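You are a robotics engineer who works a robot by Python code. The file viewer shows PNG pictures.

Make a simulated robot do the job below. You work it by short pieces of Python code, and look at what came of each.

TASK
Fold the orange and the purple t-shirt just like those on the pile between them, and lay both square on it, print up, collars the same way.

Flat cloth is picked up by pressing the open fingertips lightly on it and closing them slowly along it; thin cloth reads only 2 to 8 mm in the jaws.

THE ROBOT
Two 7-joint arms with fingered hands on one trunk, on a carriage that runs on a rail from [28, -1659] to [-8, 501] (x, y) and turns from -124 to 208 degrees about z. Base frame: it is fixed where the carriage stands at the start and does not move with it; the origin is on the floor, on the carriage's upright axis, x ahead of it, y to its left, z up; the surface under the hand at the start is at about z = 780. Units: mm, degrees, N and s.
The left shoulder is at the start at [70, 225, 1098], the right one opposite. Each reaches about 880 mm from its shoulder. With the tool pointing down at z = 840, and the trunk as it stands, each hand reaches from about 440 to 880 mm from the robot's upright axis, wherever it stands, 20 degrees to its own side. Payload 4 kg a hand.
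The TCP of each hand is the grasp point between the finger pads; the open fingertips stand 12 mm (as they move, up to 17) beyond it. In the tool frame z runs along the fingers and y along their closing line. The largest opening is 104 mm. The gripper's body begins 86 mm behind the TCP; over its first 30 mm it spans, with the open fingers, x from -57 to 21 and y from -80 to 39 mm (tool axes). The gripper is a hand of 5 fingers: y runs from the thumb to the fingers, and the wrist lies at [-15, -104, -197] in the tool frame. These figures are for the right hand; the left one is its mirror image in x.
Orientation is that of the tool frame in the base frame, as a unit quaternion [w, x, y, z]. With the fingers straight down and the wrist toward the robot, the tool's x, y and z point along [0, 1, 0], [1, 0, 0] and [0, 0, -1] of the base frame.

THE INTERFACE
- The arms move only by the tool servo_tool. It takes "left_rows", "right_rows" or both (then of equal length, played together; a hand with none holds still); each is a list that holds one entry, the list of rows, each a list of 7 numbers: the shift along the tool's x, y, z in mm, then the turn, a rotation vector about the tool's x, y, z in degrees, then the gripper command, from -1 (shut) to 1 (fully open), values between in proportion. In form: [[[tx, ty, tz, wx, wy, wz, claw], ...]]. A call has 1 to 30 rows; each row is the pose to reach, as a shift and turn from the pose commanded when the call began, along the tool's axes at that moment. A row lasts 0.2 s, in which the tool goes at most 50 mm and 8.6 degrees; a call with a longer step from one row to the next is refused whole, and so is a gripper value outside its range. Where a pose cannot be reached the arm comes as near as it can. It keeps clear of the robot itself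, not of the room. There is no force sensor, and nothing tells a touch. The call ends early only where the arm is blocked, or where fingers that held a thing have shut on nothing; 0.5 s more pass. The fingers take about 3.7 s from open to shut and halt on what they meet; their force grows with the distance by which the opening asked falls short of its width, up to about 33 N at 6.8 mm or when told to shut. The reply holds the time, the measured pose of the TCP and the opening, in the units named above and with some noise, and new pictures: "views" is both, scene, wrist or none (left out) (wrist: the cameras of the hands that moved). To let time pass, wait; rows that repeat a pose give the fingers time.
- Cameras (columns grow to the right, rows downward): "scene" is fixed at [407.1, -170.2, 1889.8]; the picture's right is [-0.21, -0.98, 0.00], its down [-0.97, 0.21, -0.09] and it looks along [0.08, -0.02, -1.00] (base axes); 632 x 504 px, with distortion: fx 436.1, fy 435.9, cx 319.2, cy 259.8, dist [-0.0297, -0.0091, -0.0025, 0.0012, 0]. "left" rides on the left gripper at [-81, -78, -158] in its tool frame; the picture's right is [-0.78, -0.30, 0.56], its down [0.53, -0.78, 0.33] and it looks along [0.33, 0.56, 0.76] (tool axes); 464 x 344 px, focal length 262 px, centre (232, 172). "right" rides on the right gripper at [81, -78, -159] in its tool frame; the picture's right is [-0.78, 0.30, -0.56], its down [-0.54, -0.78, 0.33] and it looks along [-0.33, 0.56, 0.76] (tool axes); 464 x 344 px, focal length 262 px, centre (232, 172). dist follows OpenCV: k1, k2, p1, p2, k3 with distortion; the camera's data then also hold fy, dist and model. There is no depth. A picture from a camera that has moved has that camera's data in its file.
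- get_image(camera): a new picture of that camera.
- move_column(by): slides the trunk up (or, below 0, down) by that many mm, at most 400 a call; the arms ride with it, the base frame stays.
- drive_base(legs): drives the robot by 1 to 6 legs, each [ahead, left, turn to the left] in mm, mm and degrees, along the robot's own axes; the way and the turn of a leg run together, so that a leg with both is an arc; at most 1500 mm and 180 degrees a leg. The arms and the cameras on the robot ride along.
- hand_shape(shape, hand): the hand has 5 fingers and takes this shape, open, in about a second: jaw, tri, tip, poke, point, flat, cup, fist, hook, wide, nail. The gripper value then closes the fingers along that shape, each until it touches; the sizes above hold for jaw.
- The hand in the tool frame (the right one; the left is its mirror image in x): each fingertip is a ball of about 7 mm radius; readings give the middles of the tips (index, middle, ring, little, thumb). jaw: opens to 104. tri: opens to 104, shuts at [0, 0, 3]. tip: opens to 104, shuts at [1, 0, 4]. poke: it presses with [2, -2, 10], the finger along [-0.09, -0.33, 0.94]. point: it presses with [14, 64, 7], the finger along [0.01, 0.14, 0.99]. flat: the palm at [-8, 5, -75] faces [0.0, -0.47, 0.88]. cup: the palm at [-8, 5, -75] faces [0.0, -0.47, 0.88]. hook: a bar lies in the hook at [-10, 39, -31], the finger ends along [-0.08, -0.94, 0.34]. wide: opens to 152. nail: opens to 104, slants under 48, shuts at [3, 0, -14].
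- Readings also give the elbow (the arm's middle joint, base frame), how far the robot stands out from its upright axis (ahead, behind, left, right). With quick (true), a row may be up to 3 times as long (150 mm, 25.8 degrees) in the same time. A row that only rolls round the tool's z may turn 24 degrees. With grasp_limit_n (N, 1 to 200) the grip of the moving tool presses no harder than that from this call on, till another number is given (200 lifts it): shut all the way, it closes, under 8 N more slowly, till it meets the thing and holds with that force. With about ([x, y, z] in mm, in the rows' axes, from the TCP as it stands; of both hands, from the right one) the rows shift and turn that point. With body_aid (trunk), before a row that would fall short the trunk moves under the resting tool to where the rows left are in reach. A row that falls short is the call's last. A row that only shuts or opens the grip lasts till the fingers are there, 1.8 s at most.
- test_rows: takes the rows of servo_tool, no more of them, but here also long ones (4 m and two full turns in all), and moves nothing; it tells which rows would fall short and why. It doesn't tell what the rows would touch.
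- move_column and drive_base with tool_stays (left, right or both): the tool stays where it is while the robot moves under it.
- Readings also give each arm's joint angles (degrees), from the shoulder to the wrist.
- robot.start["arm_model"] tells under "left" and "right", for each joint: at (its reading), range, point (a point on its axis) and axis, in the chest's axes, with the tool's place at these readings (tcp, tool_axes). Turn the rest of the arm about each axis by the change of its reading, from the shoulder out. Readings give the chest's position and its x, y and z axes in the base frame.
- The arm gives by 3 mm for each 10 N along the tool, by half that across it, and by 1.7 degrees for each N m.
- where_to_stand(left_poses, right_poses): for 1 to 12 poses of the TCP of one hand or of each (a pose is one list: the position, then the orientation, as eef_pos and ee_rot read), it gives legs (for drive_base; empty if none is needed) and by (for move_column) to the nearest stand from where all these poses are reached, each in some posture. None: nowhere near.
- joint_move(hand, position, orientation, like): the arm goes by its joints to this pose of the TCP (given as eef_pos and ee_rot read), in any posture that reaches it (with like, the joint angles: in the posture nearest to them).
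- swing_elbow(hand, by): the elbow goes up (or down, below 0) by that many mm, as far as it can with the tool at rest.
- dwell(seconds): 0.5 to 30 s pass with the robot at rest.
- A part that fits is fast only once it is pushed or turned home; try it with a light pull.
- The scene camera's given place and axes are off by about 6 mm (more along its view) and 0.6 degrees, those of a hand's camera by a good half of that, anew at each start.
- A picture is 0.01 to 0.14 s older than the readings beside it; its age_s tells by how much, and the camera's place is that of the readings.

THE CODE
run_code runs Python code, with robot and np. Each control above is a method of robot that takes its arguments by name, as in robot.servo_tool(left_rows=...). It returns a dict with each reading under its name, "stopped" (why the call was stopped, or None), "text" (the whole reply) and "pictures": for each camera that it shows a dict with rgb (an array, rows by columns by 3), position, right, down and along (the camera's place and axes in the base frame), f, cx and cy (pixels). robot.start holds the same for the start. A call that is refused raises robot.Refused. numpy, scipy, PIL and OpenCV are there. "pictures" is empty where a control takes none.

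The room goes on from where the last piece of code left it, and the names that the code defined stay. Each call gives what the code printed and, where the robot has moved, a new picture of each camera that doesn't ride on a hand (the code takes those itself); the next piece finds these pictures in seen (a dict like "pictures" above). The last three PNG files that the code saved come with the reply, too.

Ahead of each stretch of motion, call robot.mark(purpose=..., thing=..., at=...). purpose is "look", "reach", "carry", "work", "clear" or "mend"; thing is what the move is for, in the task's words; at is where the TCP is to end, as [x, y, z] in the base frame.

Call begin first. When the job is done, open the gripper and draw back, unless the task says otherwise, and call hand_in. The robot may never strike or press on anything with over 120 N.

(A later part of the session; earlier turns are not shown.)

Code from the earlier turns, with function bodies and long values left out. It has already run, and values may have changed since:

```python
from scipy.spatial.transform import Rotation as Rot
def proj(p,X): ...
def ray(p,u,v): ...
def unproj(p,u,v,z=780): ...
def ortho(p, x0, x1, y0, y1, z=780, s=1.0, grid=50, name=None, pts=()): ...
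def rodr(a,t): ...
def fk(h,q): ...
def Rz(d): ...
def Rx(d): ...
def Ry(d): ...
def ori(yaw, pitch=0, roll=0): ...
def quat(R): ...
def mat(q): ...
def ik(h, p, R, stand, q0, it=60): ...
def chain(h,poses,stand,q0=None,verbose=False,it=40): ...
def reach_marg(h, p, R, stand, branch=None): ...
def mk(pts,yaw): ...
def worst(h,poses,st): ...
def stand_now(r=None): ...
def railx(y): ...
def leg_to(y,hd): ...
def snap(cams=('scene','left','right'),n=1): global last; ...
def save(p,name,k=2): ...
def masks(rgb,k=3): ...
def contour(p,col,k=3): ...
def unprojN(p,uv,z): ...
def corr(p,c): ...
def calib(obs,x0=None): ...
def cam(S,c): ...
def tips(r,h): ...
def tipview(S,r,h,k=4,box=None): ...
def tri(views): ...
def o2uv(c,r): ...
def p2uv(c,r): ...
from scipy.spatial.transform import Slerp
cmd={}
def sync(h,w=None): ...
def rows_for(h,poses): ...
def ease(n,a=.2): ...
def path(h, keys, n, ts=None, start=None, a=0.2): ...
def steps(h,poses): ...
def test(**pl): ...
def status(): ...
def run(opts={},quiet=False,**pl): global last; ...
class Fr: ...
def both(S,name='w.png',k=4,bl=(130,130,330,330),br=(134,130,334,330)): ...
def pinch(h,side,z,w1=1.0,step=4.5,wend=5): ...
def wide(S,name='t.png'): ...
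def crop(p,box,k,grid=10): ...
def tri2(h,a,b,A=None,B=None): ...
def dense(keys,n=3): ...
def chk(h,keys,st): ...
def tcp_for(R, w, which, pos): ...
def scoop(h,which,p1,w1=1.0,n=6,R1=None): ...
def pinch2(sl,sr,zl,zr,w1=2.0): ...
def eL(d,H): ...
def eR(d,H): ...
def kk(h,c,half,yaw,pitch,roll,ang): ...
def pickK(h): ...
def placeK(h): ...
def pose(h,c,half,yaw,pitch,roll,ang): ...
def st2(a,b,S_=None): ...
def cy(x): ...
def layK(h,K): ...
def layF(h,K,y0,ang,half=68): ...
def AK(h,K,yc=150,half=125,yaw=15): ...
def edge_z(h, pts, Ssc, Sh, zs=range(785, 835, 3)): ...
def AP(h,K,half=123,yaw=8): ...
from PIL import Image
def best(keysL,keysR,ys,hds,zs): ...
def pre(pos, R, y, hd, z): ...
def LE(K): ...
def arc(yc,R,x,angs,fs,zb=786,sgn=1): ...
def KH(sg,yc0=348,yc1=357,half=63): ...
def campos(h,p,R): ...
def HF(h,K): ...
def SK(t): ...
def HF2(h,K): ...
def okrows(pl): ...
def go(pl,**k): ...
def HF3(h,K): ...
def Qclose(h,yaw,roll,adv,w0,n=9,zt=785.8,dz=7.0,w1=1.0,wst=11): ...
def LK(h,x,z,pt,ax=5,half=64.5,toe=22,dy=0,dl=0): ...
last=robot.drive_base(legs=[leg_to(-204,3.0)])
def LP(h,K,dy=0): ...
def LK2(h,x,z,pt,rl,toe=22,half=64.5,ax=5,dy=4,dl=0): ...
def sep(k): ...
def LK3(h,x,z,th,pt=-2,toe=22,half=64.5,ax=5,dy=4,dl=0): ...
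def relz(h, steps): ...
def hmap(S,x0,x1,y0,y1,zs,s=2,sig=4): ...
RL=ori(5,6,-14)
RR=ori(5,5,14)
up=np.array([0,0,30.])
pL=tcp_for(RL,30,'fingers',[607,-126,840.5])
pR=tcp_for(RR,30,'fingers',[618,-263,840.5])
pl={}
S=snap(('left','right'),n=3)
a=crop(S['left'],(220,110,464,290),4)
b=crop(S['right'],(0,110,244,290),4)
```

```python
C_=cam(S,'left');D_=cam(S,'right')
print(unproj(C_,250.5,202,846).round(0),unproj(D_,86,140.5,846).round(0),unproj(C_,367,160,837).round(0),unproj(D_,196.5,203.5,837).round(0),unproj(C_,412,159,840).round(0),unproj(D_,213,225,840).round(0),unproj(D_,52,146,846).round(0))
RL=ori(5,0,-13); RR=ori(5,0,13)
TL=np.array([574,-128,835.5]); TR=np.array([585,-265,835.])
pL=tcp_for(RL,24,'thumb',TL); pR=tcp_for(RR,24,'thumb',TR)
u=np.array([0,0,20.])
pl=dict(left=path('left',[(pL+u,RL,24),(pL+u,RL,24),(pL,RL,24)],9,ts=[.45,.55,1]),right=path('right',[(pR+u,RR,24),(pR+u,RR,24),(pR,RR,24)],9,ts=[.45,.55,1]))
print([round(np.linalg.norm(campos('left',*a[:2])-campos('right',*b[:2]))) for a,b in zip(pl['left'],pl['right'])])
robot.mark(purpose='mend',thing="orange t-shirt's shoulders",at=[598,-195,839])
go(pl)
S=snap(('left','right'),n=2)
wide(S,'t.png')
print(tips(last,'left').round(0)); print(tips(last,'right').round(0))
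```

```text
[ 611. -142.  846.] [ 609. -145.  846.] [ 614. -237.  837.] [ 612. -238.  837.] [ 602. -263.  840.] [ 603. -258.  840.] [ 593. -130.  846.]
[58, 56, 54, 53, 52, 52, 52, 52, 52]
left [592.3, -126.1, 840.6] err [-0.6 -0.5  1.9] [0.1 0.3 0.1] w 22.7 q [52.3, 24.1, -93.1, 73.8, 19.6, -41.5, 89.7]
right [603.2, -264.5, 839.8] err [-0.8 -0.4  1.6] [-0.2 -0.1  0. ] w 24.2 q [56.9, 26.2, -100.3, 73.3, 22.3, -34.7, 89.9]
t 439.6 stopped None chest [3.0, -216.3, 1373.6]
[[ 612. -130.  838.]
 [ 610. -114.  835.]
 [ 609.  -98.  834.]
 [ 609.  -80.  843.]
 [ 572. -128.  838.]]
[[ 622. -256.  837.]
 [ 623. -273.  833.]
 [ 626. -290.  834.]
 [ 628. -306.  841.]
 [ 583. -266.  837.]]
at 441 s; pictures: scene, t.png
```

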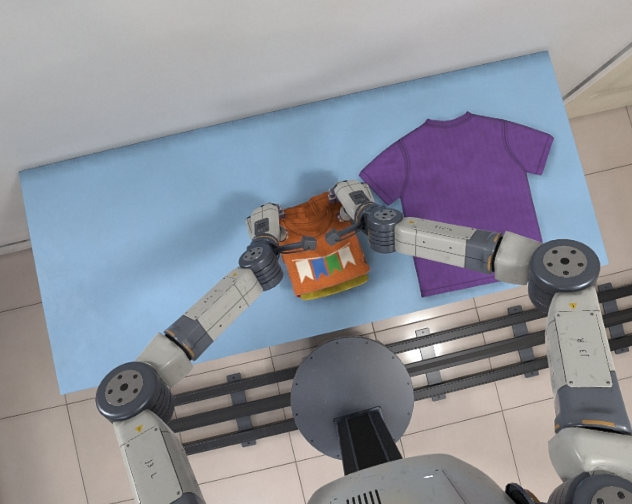

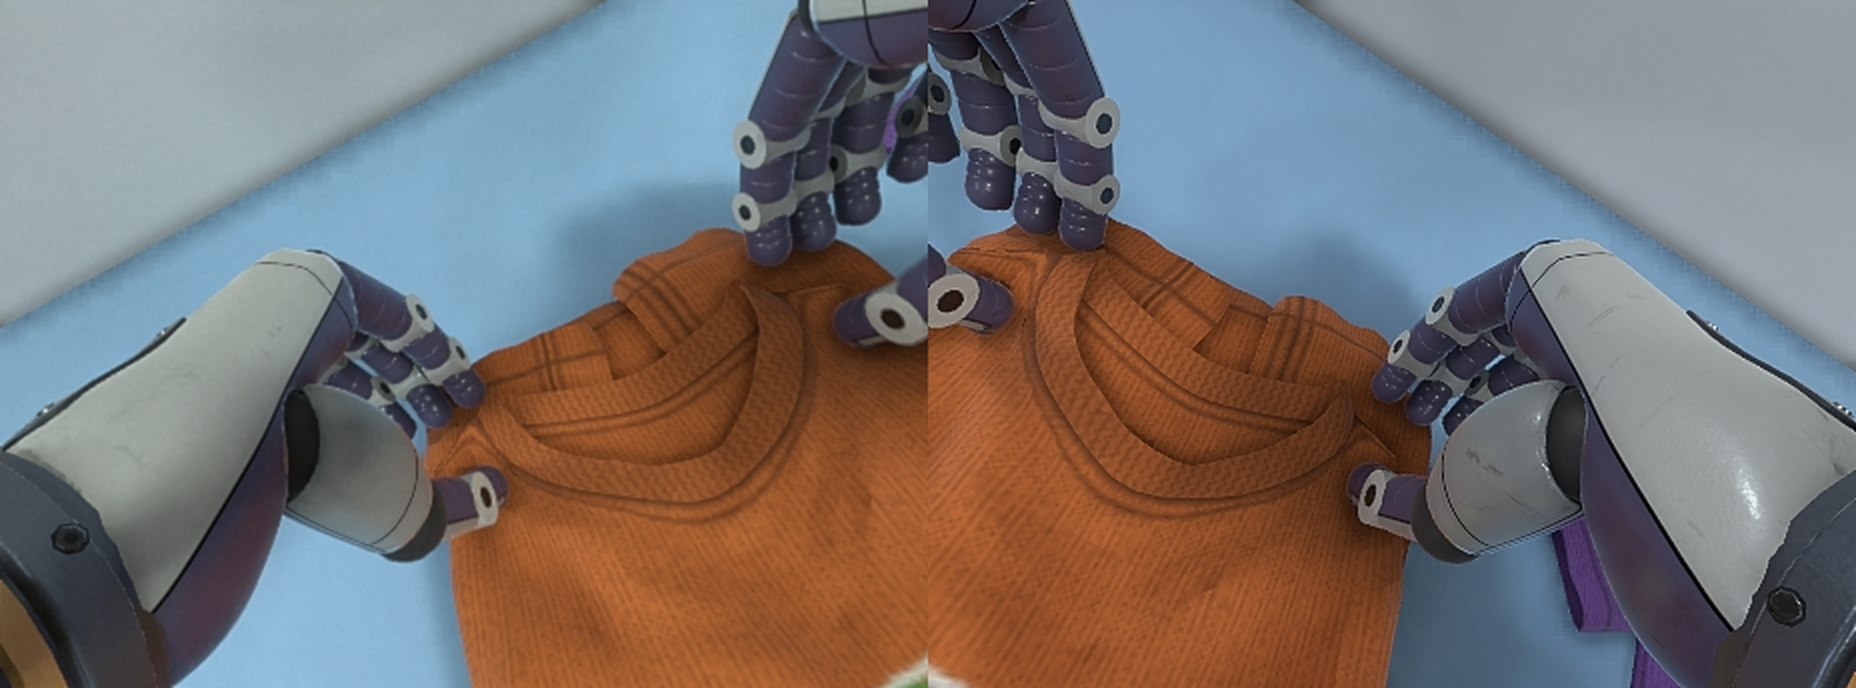

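```python
robot.mark(purpose='work',thing="orange t-shirt's collar half",at=[600,-195,856])
pl={}
for h,rl,zt in [('left',-14,836.3),('right',14,835.6)]:
    a=Qclose(h,5,rl,adv=4,w0=24,n=7,zt=zt,dz=-5.0,wst=5)
    a+= path(h,[(a[-1][0]+np.array([6,0.5,15]),None,None)],3,start=a[-1])
    pl[h]=a
print([round(np.linalg.norm(campos('left',*a[:2])-campos('right',*b[:2]))) for a,b in zip(pl['left'],pl['right'])])
go(pl)
S=snap(n=2)
wide(S,'t.png')
ortho(cam(S,'scene'),300,700,-420,0,z=835,s=2.2,name='o.png')
```

```text
[59, 59, 59, 59, 59, 59, 59, 59, 59, 59, 59]
left [593.7, -125.8, 852.1] err [-0.2 -0.3  0.1] [0.1 0.1 0.2] w 3.1 q [59.6, 21.6, -96.1, 66.9, 51.7, -42.5, 70.8]
right [604.7, -264.5, 850.8] err [-0.3 -0.4 -0.5] [ 0.  -0.2  0.1] w 5.1 q [66.1, 22.2, -108.0, 65.8, 61.8, -34.1, 66.7]
t 443.7 stopped None chest [4.0, -216.2, 1373.0]
at 446 s; pictures: scene, t.png, o.png
```

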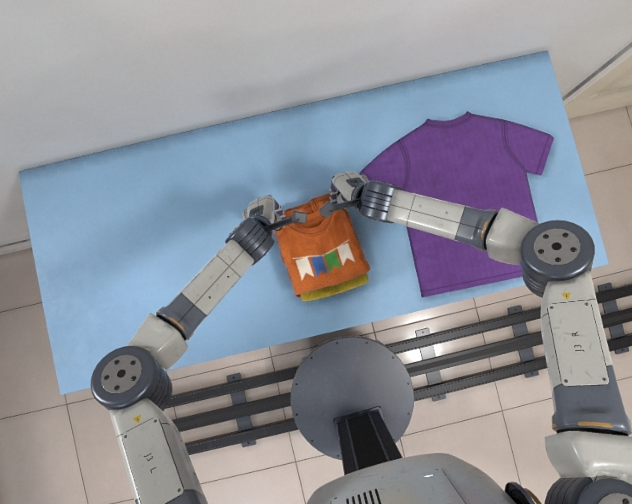

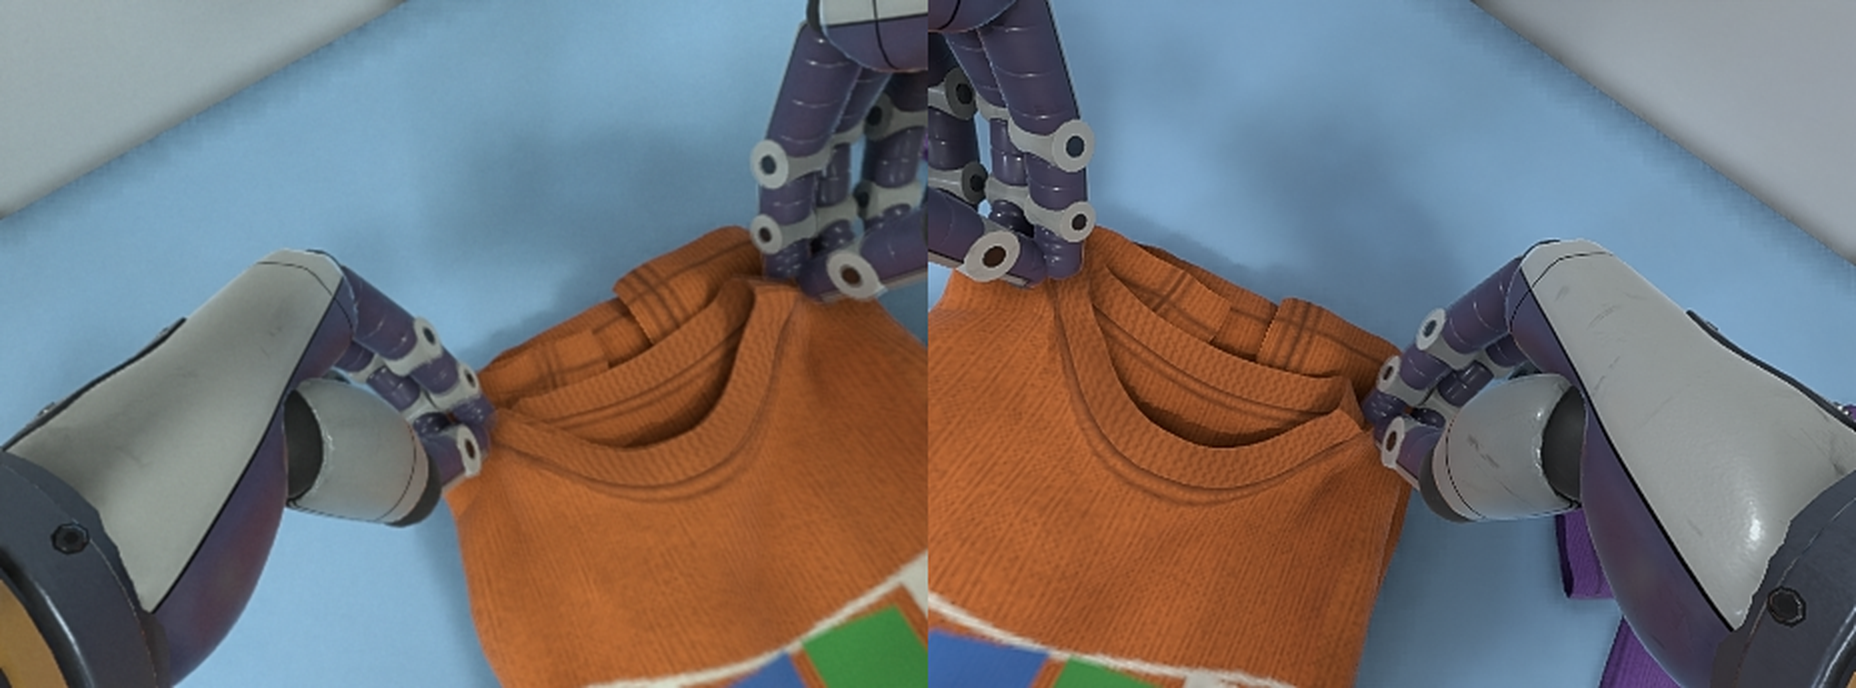

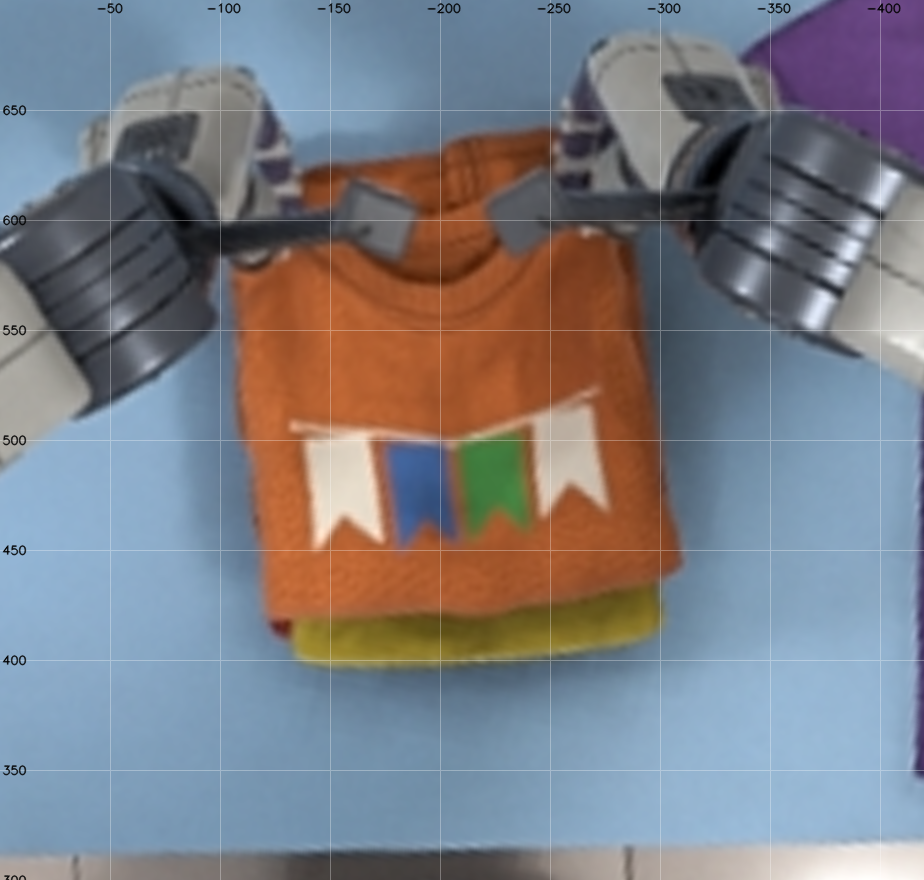

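```python
robot.mark(purpose='work',thing="orange t-shirt's collar half",at=[622,-193,846])
pl={}
for h,d in [('left',24),('right',21)]:
    p,R,w=cmd[h]
    pl[h]=path(h,[(p+np.array([d*.6,d*.6*.0875,0]),None,None),(p+np.array([d,d*.0875,-6]),None,None)],7)
go(pl)
S=snap(n=2)
wide(S,'t.png')
ortho(cam(S,'scene'),300,700,-420,0,z=835,s=2.2,name='o.png')
```

```text
left [617.6, -124.1, 846.3] err [-0.3 -0.7  0.3] [0.2 0.2 0.1] w 0.0 q [59.6, 18.0, -95.1, 58.5, 56.8, -40.5, 63.7]
right [625.6, -262.7, 845.8] err [-0.4 -0.5  0.5] [ 0.  -0.2  0.1] w 0.0 q [66.0, 18.9, -108.5, 58.2, 69.0, -32.3, 59.5]
t 447.9 stopped None chest [3.8, -216.2, 1372.7]
at 449 s; pictures: scene, t.png, o.png
```

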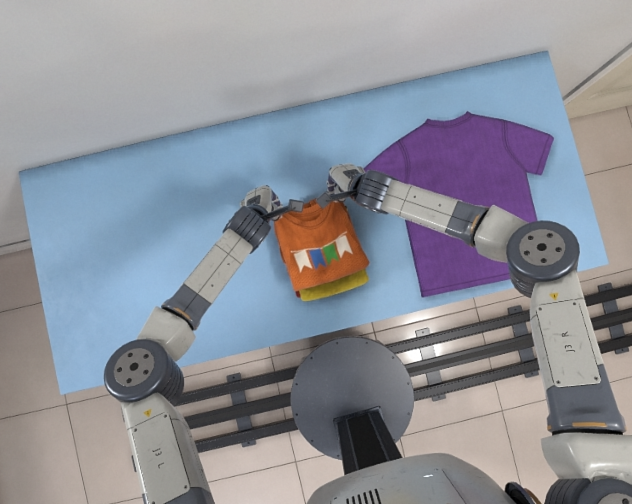

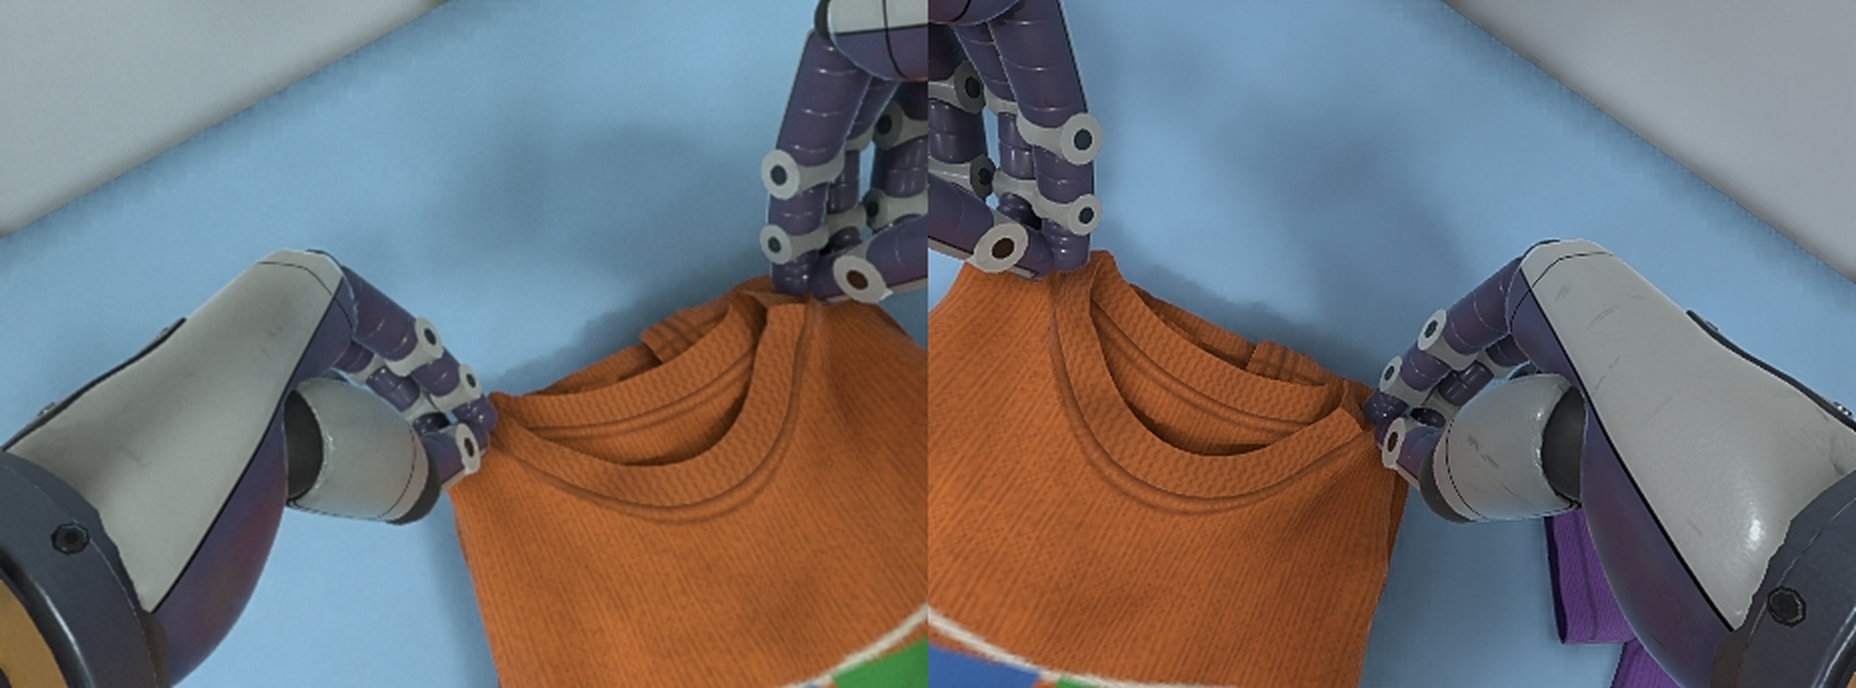

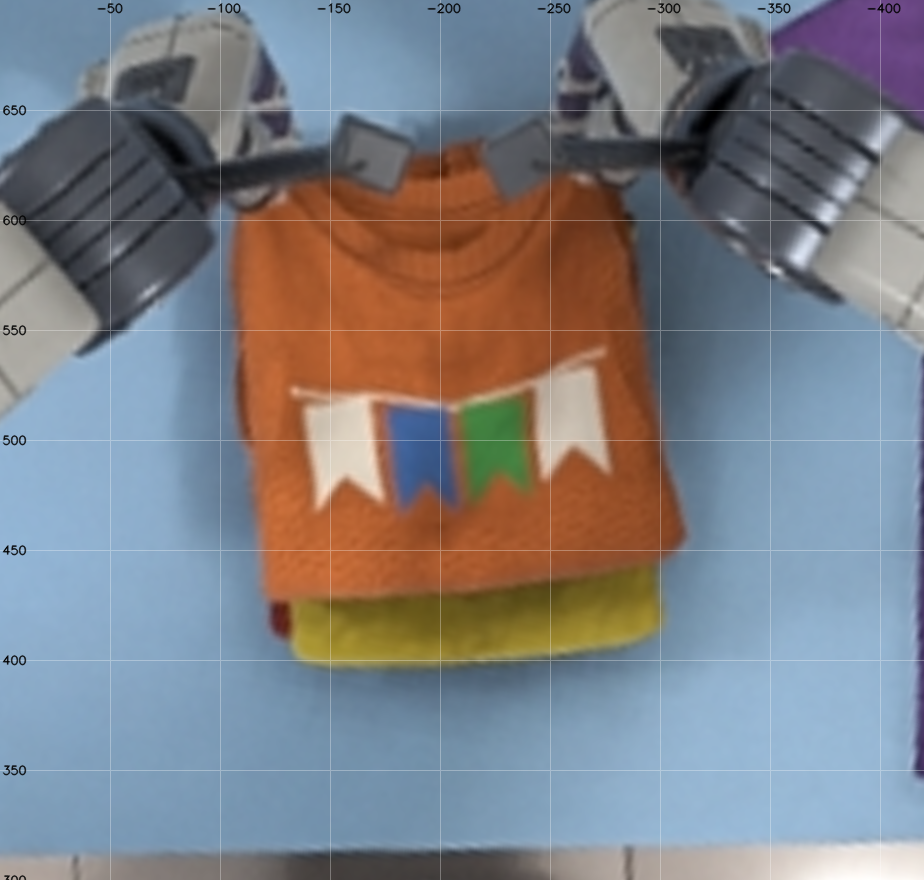

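```python
RL=ori(5-14,-9,-7); RR=ori(5+14,-9,7)
TL=np.array([412,-143,826.]); TR=np.array([428,-282,826.])
pL=tcp_for(RL,28,'thumb',TL); pR=tcp_for(RR,28,'thumb',TR)
print(pL,pR,np.linalg.norm(campos('left',pL,RL)-campos('right',pR,RR)))
pl={}
for h,p1,R1 in [('left',pL,RL),('right',pR,RR)]:
    p,R,w=cmd[h]
    pl[h]=path(h,[(p+np.array([-2,0,26]),None,8),(p*.6+p1*.4+np.array([0,0,52]),Slerp([0,1],Rot.from_matrix([R,R1]))(.5).as_matrix(),22),(p1+np.array([4,0,50]),R1,28),(p1,R1,28)],17,ts=[.15,.42,.72,1])
print([round(np.linalg.norm(campos('left',*a[:2])-campos('right',*b[:2]))) for a,b in zip(pl['left'],pl['right'])])
print([a[0].round(0).tolist() for a in pl['left']])
r=test(**pl)
```

```text
[ 432.042929   -145.76730617  832.52020043] [ 447.2578942  -275.79431733  832.52020043] 62.37418547632012
[59, 59, 59, 58, 56, 56, 55, 56, 56, 58, 60, 62, 62, 62, 62, 62, 62]
[[618.0, -123.0, 850.0], [617.0, -123.0, 858.0], [616.0, -123.0, 868.0], [612.0, -124.0, 876.0], [597.0, -126.0, 884.0], [575.0, -128.0, 889.0], [551.0, -131.0, 892.0], [527.0, -134.0, 892.0], [496.0, -138.0, 891.0], [465.0, -142.0, 888.0], [442.0, -145.0, 885.0], [435.0, -146.0, 881.0], [434.0, -146.0, 873.0], [433.0, -146.0, 861.0], [432.0, -146.0, 847.0], [432.0, -146.0, 838.0], [432.0, -146.0, 833.0]]
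left steps (np.float64(31.3), np.float64(3.6))
right steps (np.float64(29.9), np.float64(3.6))
every row is in reach
left fingertips at the last pose, as now bent (base frame): [[437.0, -155.0, 830.0], [439.0, -136.0, 829.0], [438.0, -119.0, 829.0], [440.0, -103.0, 840.0], [431.0, -146.0, 831.0]]
right fingertips at the last pose, as now bent (base frame): [[453.0, -268.0, 831.0], [456.0, -285.0, 829.0], [458.0, -302.0, 829.0], [464.0, -317.0, 840.0], [448.0, -277.0, 833.0]]
at 449 s; pictures: scene
```

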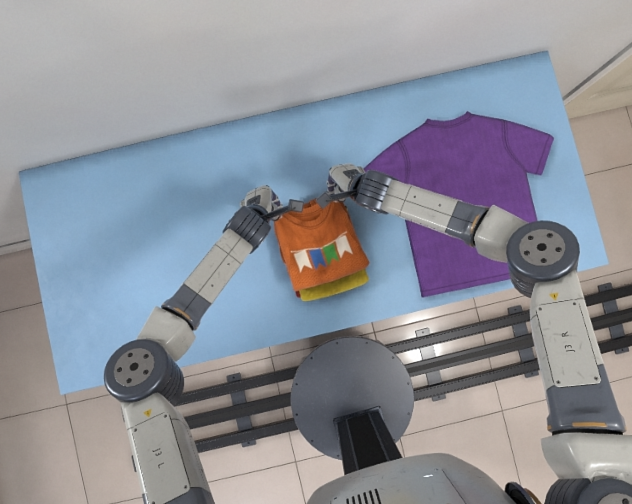

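```python
robot.mark(purpose='reach',thing="orange t-shirt's fold edge",at=[440,-211,833])
for h in pl: pl[h][-1]=(pl[h][-1][0]+np.array([0,0,1.]),)+tuple(pl[h][-1][1:])
go(pl)
S=snap(n=2)
wide(S,'t.png')
ortho(cam(S,'scene'),300,700,-420,0,z=835,s=2.2,name='o.png')
print(tips(last,'left').round(0)); print(tips(last,'right').round(0))
```

```text
left [432.3, -146.7, 837.2] err [ 0.3 -0.9  3.7] [ 0.1 -0.4  0.2] w 27.9 q [42.5, 33.5, -101.8, 101.5, -13.5, -55.9, 101.0]
right [447.5, -276.1, 838.2] err [ 0.2 -0.3  4.7] [-0.  -0.6  0.2] w 28.4 q [46.9, 39.0, -105.8, 102.0, -14.5, -47.4, 102.0]
t 452.4 stopped None chest [2.1, -216.3, 1374.0]
[[ 452. -157.  838.]
 [ 455. -140.  836.]
 [ 457. -124.  837.]
 [ 461. -107.  847.]
 [ 411. -144.  831.]]
[[ 466. -263.  839.]
 [ 469. -280.  837.]
 [ 477. -295.  839.]
 [ 483. -311.  848.]
 [ 428. -283.  831.]]
at 453 s; pictures: scene, t.png, o.png
```

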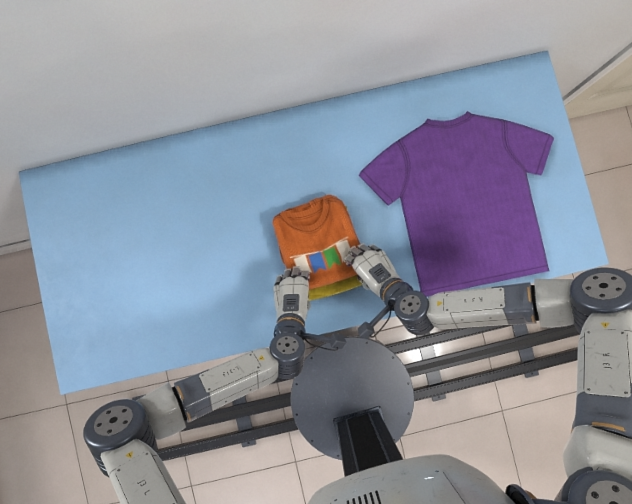

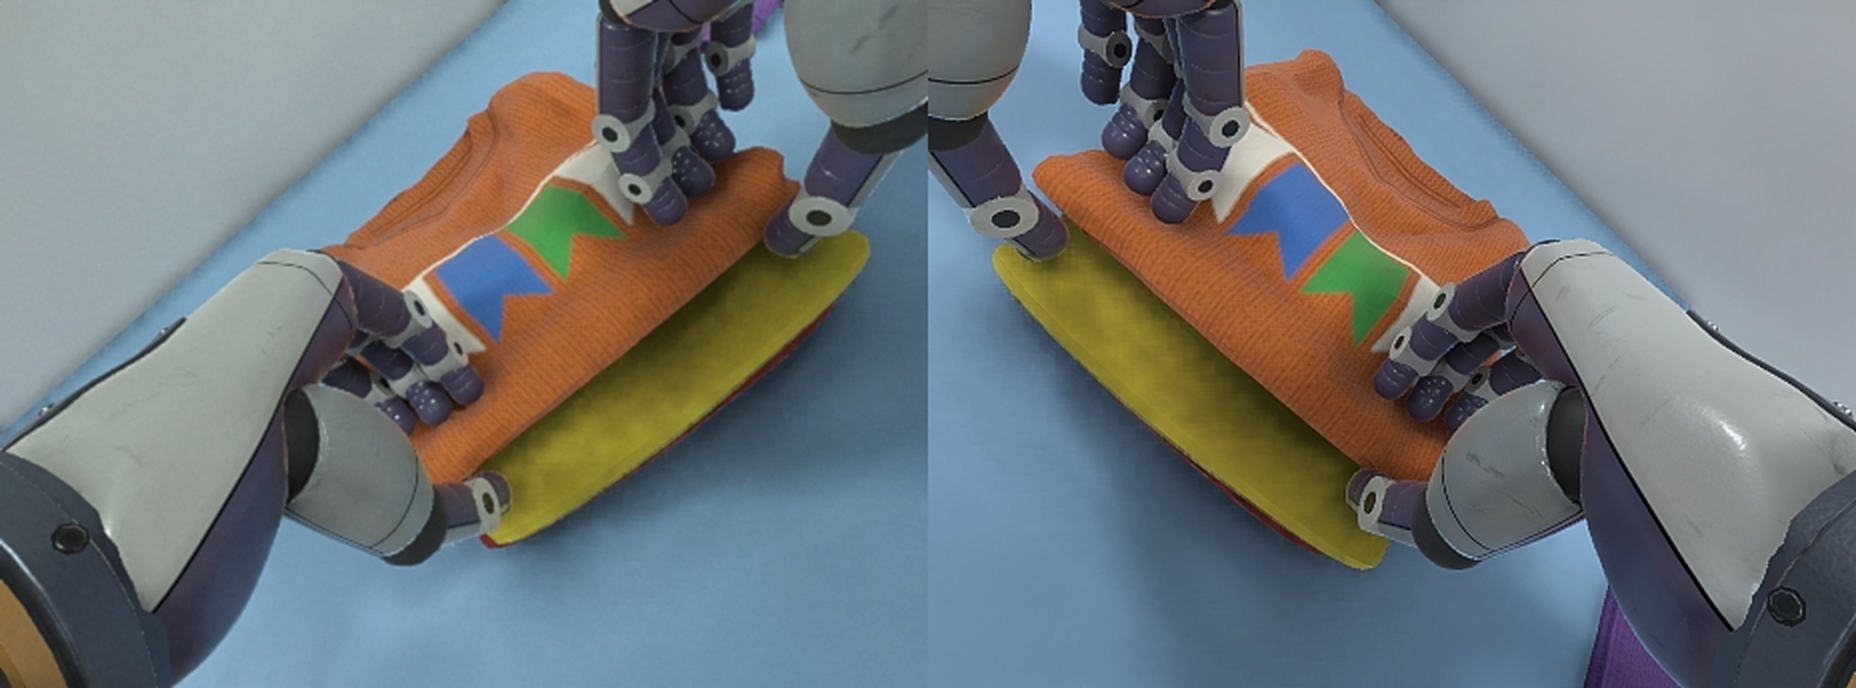

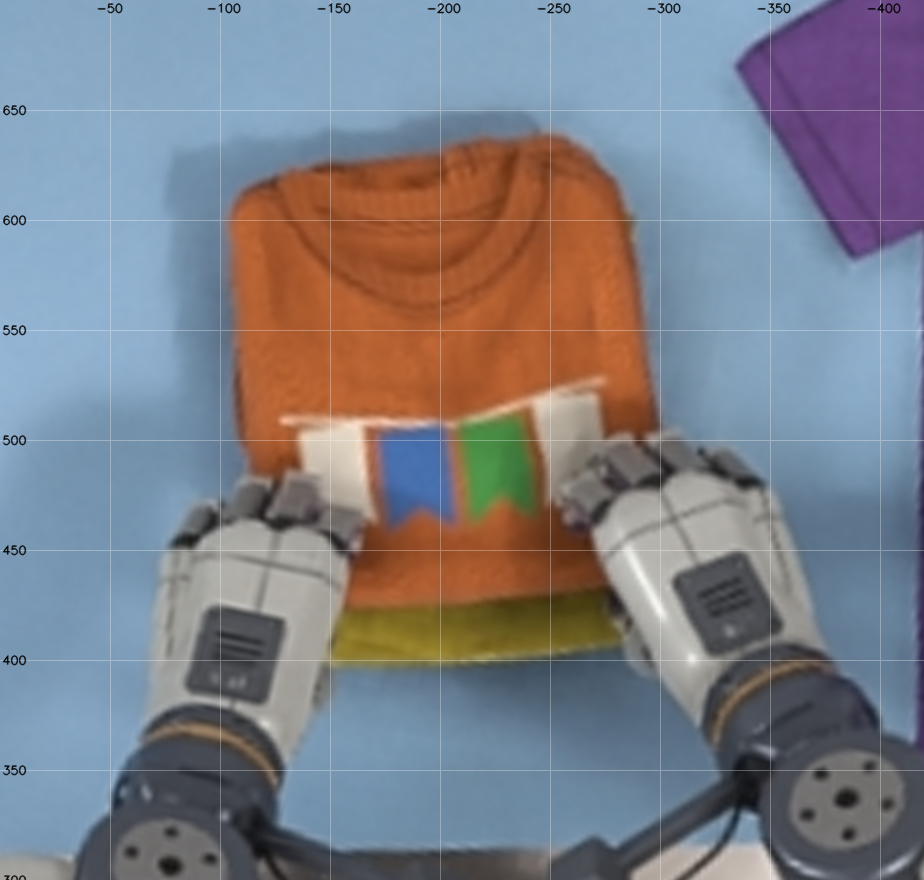

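```python
robot.mark(purpose='work',thing='orange t-shirt, square on the pile',at=[425,-213,841])
pl={}
for h,yw,rl,d in [('left',-9,-7,16),('right',19,7,20)]:
    a=Qclose(h,yw,rl,adv=14,w0=28,n=7,zt=828.3,dz=8.0,wst=10)
    p=a[-1][0]
    a+= path(h,[(p+np.array([-2,-.2,7]),None,None),(p+np.array([-d,-d*.0875-1,8]),None,None)],6,start=a[-1])
    pl[h]=a
print([round(np.linalg.norm(campos('left',*a[:2])-campos('right',*b[:2]))) for a,b in zip(pl['left'],pl['right'])])
go(pl)
S=snap(n=2)
wide(S,'t.png')
ortho(cam(S,'scene'),300,700,-420,0,z=835,s=2.2,name='o.png')
```

```text
[68, 68, 69, 71, 72, 72, 72, 72, 72, 72, 72, 72, 72, 72]
left [420.2, -149.3, 843.3] err [ 0.1 -0.5  0.1] [ 0.2  0.1 -0.1] w 5.3 q [37.3, 34.6, -101.9, 103.2, -29.8, -59.3, 107.2]
right [431.2, -277.9, 843.4] err [ 0.  -0.7  0.2] [-0.  -0.2  0.3] w 9.9 q [39.9, 41.3, -104.1, 104.3, -33.2, -51.1, 109.9]
t 456.8 stopped None chest [4.1, -216.1, 1372.8]
at 457 s; pictures: scene, t.png, o.png
```

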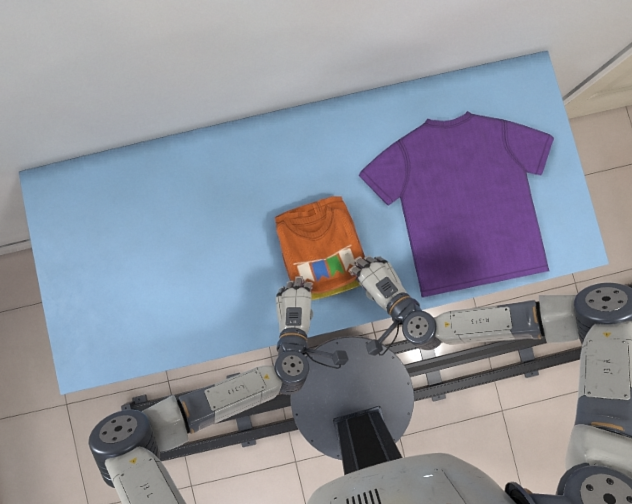

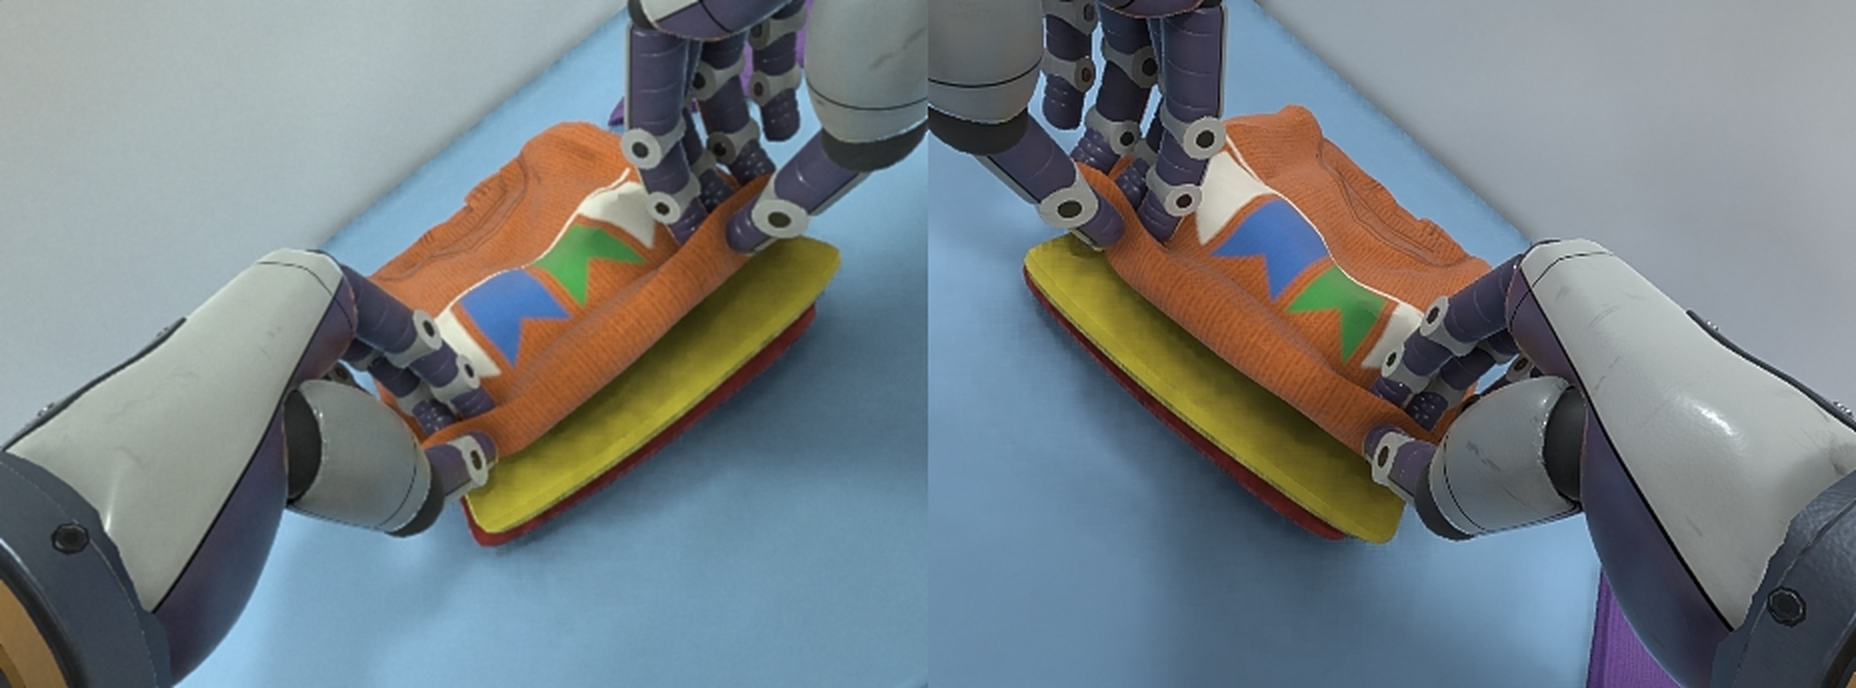

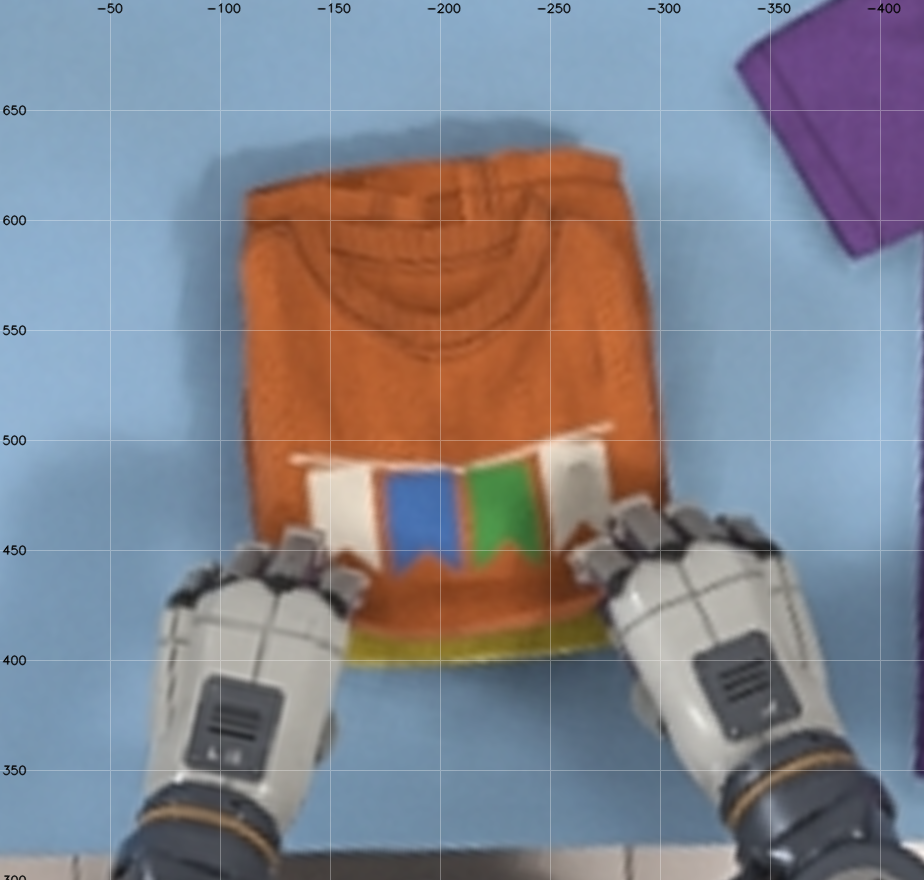

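```python
robot.mark(purpose='clear',thing='orange t-shirt on the pile',at=[420,-215,925])
pl={}
for h,s in [('left',1),('right',-1)]:
    p,R,w=cmd[h]; w0=last[h+'_width']; F=p+R@np.array([0,(w0+14)/2,4.2]); a=[]
    for ww,dz in [(15,-1),(20,0),(25,2),(28,6)]:
        a.append((tcp_for(R,ww,'fingers',F+np.array([0,0,dz])),R,ww))
    a+=path(h,[(a[-1][0]+np.array([2,0,30]),None,27),(a[-1][0]+np.array([12,s*15,80]),ori(5-s*14,-6,-s*7),24)],6,start=a[-1])
    pl[h]=a
go(pl)
S=snap(n=2)
wide(S,'t.png')
ortho(cam(S,'scene'),300,700,-420,0,z=835,s=2.2,name='o.png')
```

```text
left [421.3, -133.0, 925.9] err [-0.2 -0.9  0.3] [ 0.2  0.3 -0. ] w 26.4 q [50.1, 40.6, -99.3, 119.0, 0.9, -64.3, 92.2]
right [434.4, -295.8, 926.8] err [-0.6 -0.8  0.5] [-0.2 -0.1  0.1] w 27.3 q [56.5, 47.8, -105.8, 119.9, 0.7, -54.2, 92.6]
t 459.6 stopped None chest [4.1, -216.4, 1373.2]
at 460 s; pictures: scene, t.png, o.png
```

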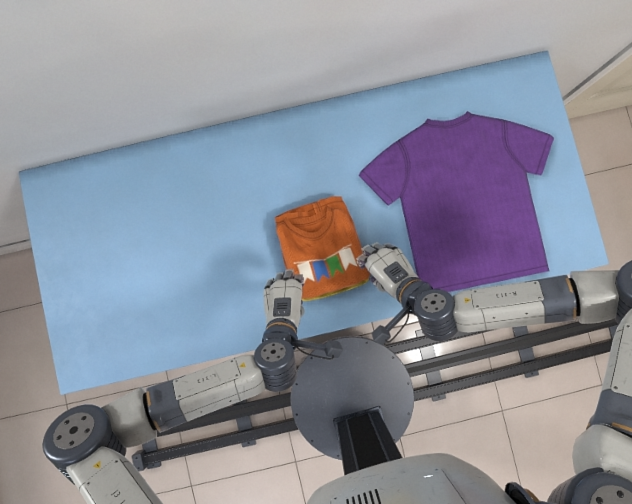

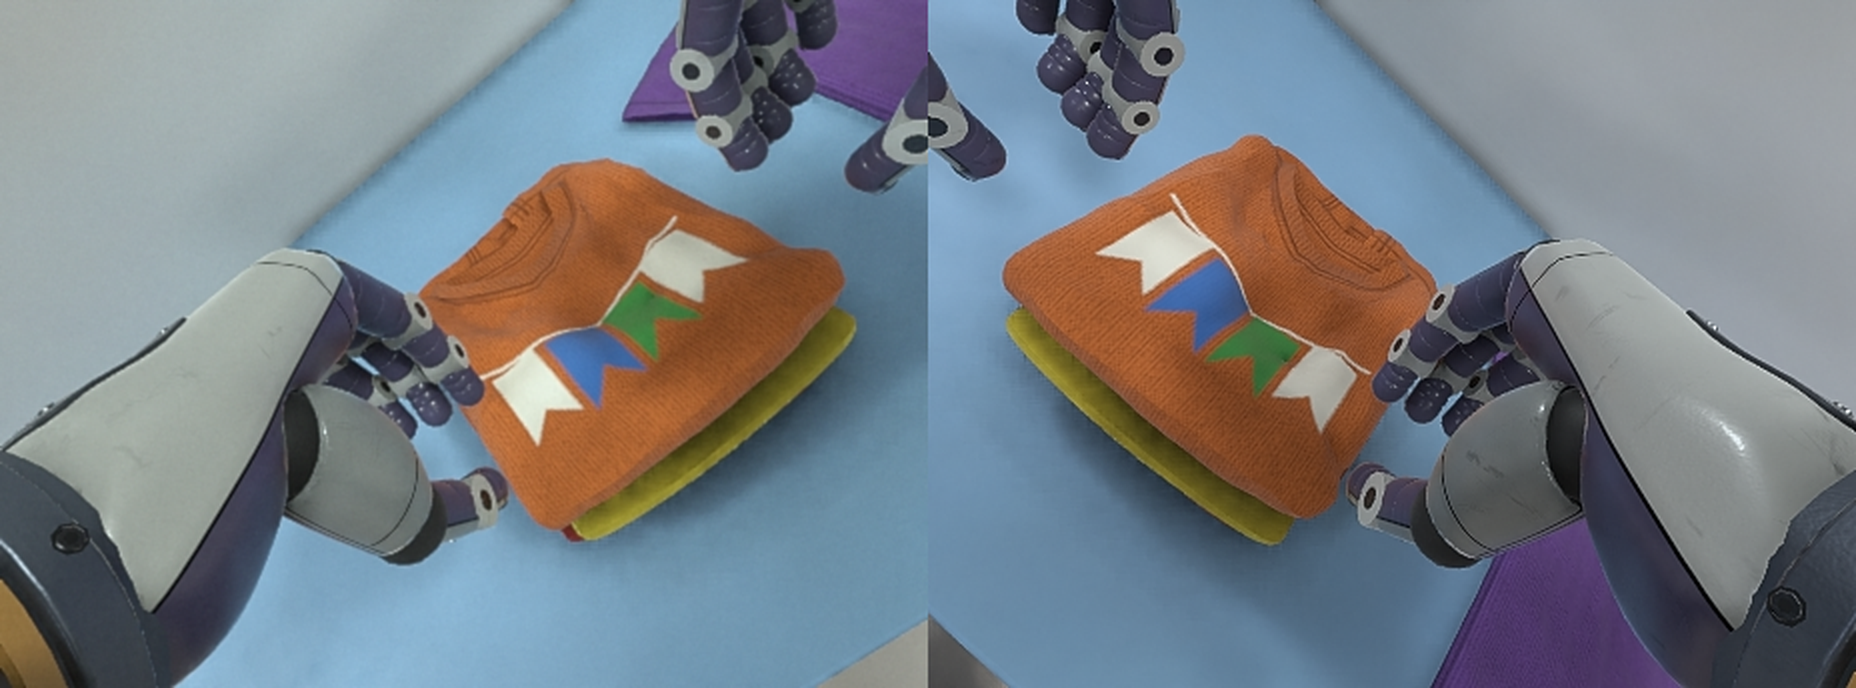

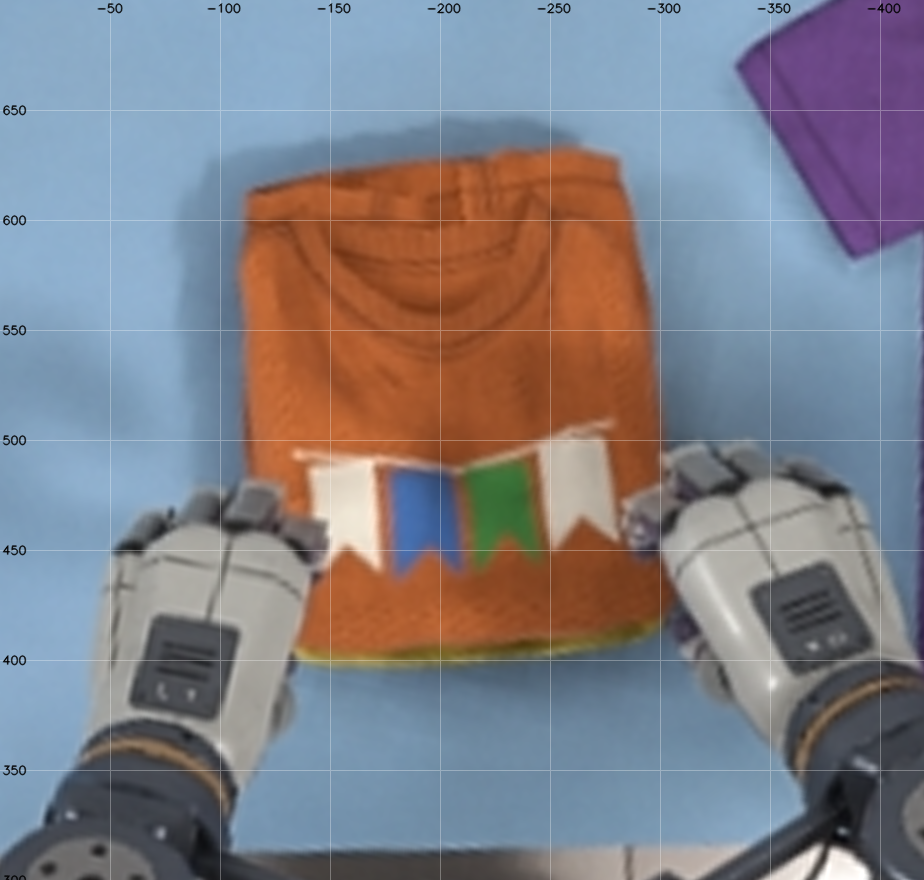

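```python
import linecache,re
ks=sorted([k for k in linecache.cache if re.match(r'code\d+$',k)],key=lambda k:int(k[4:]))
print(len(ks),ks[:3],ks[-3:])
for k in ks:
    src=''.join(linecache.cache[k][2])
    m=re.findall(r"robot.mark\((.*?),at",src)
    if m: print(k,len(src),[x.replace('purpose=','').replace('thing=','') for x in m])
```

```text
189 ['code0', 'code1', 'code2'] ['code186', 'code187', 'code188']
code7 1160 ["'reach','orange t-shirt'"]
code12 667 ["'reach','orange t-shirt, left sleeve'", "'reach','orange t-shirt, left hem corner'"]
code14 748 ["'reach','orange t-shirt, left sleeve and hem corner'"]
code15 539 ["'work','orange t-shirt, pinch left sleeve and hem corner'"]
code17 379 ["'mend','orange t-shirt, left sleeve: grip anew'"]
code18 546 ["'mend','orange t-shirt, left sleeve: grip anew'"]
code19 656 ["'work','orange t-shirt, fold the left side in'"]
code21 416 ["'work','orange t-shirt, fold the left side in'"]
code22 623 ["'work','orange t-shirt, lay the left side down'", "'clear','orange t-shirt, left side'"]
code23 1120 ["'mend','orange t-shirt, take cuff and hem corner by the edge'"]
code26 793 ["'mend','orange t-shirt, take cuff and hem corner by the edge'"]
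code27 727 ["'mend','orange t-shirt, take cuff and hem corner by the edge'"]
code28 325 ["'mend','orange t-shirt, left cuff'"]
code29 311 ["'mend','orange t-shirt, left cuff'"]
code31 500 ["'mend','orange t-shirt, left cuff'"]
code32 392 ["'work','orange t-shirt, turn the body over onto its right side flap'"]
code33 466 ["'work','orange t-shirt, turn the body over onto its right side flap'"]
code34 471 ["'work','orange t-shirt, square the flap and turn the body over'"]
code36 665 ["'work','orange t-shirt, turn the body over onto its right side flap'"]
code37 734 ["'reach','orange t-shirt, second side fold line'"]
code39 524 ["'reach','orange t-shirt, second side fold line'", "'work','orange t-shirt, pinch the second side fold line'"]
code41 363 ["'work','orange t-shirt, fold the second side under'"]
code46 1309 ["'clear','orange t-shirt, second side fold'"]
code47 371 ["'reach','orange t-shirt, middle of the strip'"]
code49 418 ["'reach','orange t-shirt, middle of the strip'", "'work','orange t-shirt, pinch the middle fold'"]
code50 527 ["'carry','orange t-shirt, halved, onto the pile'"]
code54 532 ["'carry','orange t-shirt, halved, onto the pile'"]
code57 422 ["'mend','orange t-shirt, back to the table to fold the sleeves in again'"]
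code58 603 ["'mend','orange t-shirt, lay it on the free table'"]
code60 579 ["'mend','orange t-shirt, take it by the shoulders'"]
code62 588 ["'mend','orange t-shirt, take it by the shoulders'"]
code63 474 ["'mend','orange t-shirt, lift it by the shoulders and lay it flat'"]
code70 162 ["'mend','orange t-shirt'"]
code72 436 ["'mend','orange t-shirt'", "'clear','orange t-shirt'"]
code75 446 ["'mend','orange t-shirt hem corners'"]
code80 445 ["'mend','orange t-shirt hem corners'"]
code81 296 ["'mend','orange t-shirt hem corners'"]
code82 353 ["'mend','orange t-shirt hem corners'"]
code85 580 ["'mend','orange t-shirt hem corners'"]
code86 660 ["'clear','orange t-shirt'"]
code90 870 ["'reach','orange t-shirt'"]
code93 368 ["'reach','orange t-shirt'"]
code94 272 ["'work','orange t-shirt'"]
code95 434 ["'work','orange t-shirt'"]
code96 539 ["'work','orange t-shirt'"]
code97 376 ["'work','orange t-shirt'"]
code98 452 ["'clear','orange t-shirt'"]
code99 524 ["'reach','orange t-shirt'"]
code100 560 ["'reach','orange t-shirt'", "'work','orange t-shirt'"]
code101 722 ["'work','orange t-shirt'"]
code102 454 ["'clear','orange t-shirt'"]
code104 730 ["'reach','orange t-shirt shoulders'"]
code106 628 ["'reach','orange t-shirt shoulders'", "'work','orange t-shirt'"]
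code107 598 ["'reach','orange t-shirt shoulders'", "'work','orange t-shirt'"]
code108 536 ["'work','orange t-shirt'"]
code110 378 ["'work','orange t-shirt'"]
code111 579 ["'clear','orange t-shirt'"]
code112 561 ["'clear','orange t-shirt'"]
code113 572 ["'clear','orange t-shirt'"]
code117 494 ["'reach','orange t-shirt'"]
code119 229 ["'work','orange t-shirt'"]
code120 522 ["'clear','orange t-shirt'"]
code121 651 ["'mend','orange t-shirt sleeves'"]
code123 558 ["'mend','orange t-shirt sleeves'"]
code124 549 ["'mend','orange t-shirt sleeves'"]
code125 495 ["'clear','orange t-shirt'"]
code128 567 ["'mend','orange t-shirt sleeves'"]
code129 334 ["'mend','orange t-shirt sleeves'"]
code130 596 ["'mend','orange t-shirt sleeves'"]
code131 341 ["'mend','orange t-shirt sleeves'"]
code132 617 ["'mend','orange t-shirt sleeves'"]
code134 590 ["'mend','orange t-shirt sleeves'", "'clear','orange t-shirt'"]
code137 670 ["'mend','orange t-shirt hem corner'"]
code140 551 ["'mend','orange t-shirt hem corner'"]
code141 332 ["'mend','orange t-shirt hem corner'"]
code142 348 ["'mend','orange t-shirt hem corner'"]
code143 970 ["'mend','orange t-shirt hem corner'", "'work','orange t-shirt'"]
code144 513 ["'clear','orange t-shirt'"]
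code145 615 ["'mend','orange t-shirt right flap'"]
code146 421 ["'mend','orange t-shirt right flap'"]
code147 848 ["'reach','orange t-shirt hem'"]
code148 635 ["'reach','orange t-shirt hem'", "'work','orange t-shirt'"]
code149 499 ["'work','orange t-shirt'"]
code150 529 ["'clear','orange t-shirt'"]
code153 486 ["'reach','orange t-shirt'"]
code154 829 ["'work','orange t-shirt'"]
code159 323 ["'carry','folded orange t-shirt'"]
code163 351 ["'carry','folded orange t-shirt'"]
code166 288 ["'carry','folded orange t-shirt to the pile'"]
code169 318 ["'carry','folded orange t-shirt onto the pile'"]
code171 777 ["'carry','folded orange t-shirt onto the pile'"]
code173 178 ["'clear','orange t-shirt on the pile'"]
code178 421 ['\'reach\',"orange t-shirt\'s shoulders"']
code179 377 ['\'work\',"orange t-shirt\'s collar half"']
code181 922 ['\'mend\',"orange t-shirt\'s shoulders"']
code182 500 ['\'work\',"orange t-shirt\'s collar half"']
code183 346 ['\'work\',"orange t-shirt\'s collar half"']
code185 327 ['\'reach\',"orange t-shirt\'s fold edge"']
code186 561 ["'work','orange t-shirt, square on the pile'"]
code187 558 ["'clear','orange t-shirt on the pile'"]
at 460 s; pictures: none, as the robot has not moved
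```

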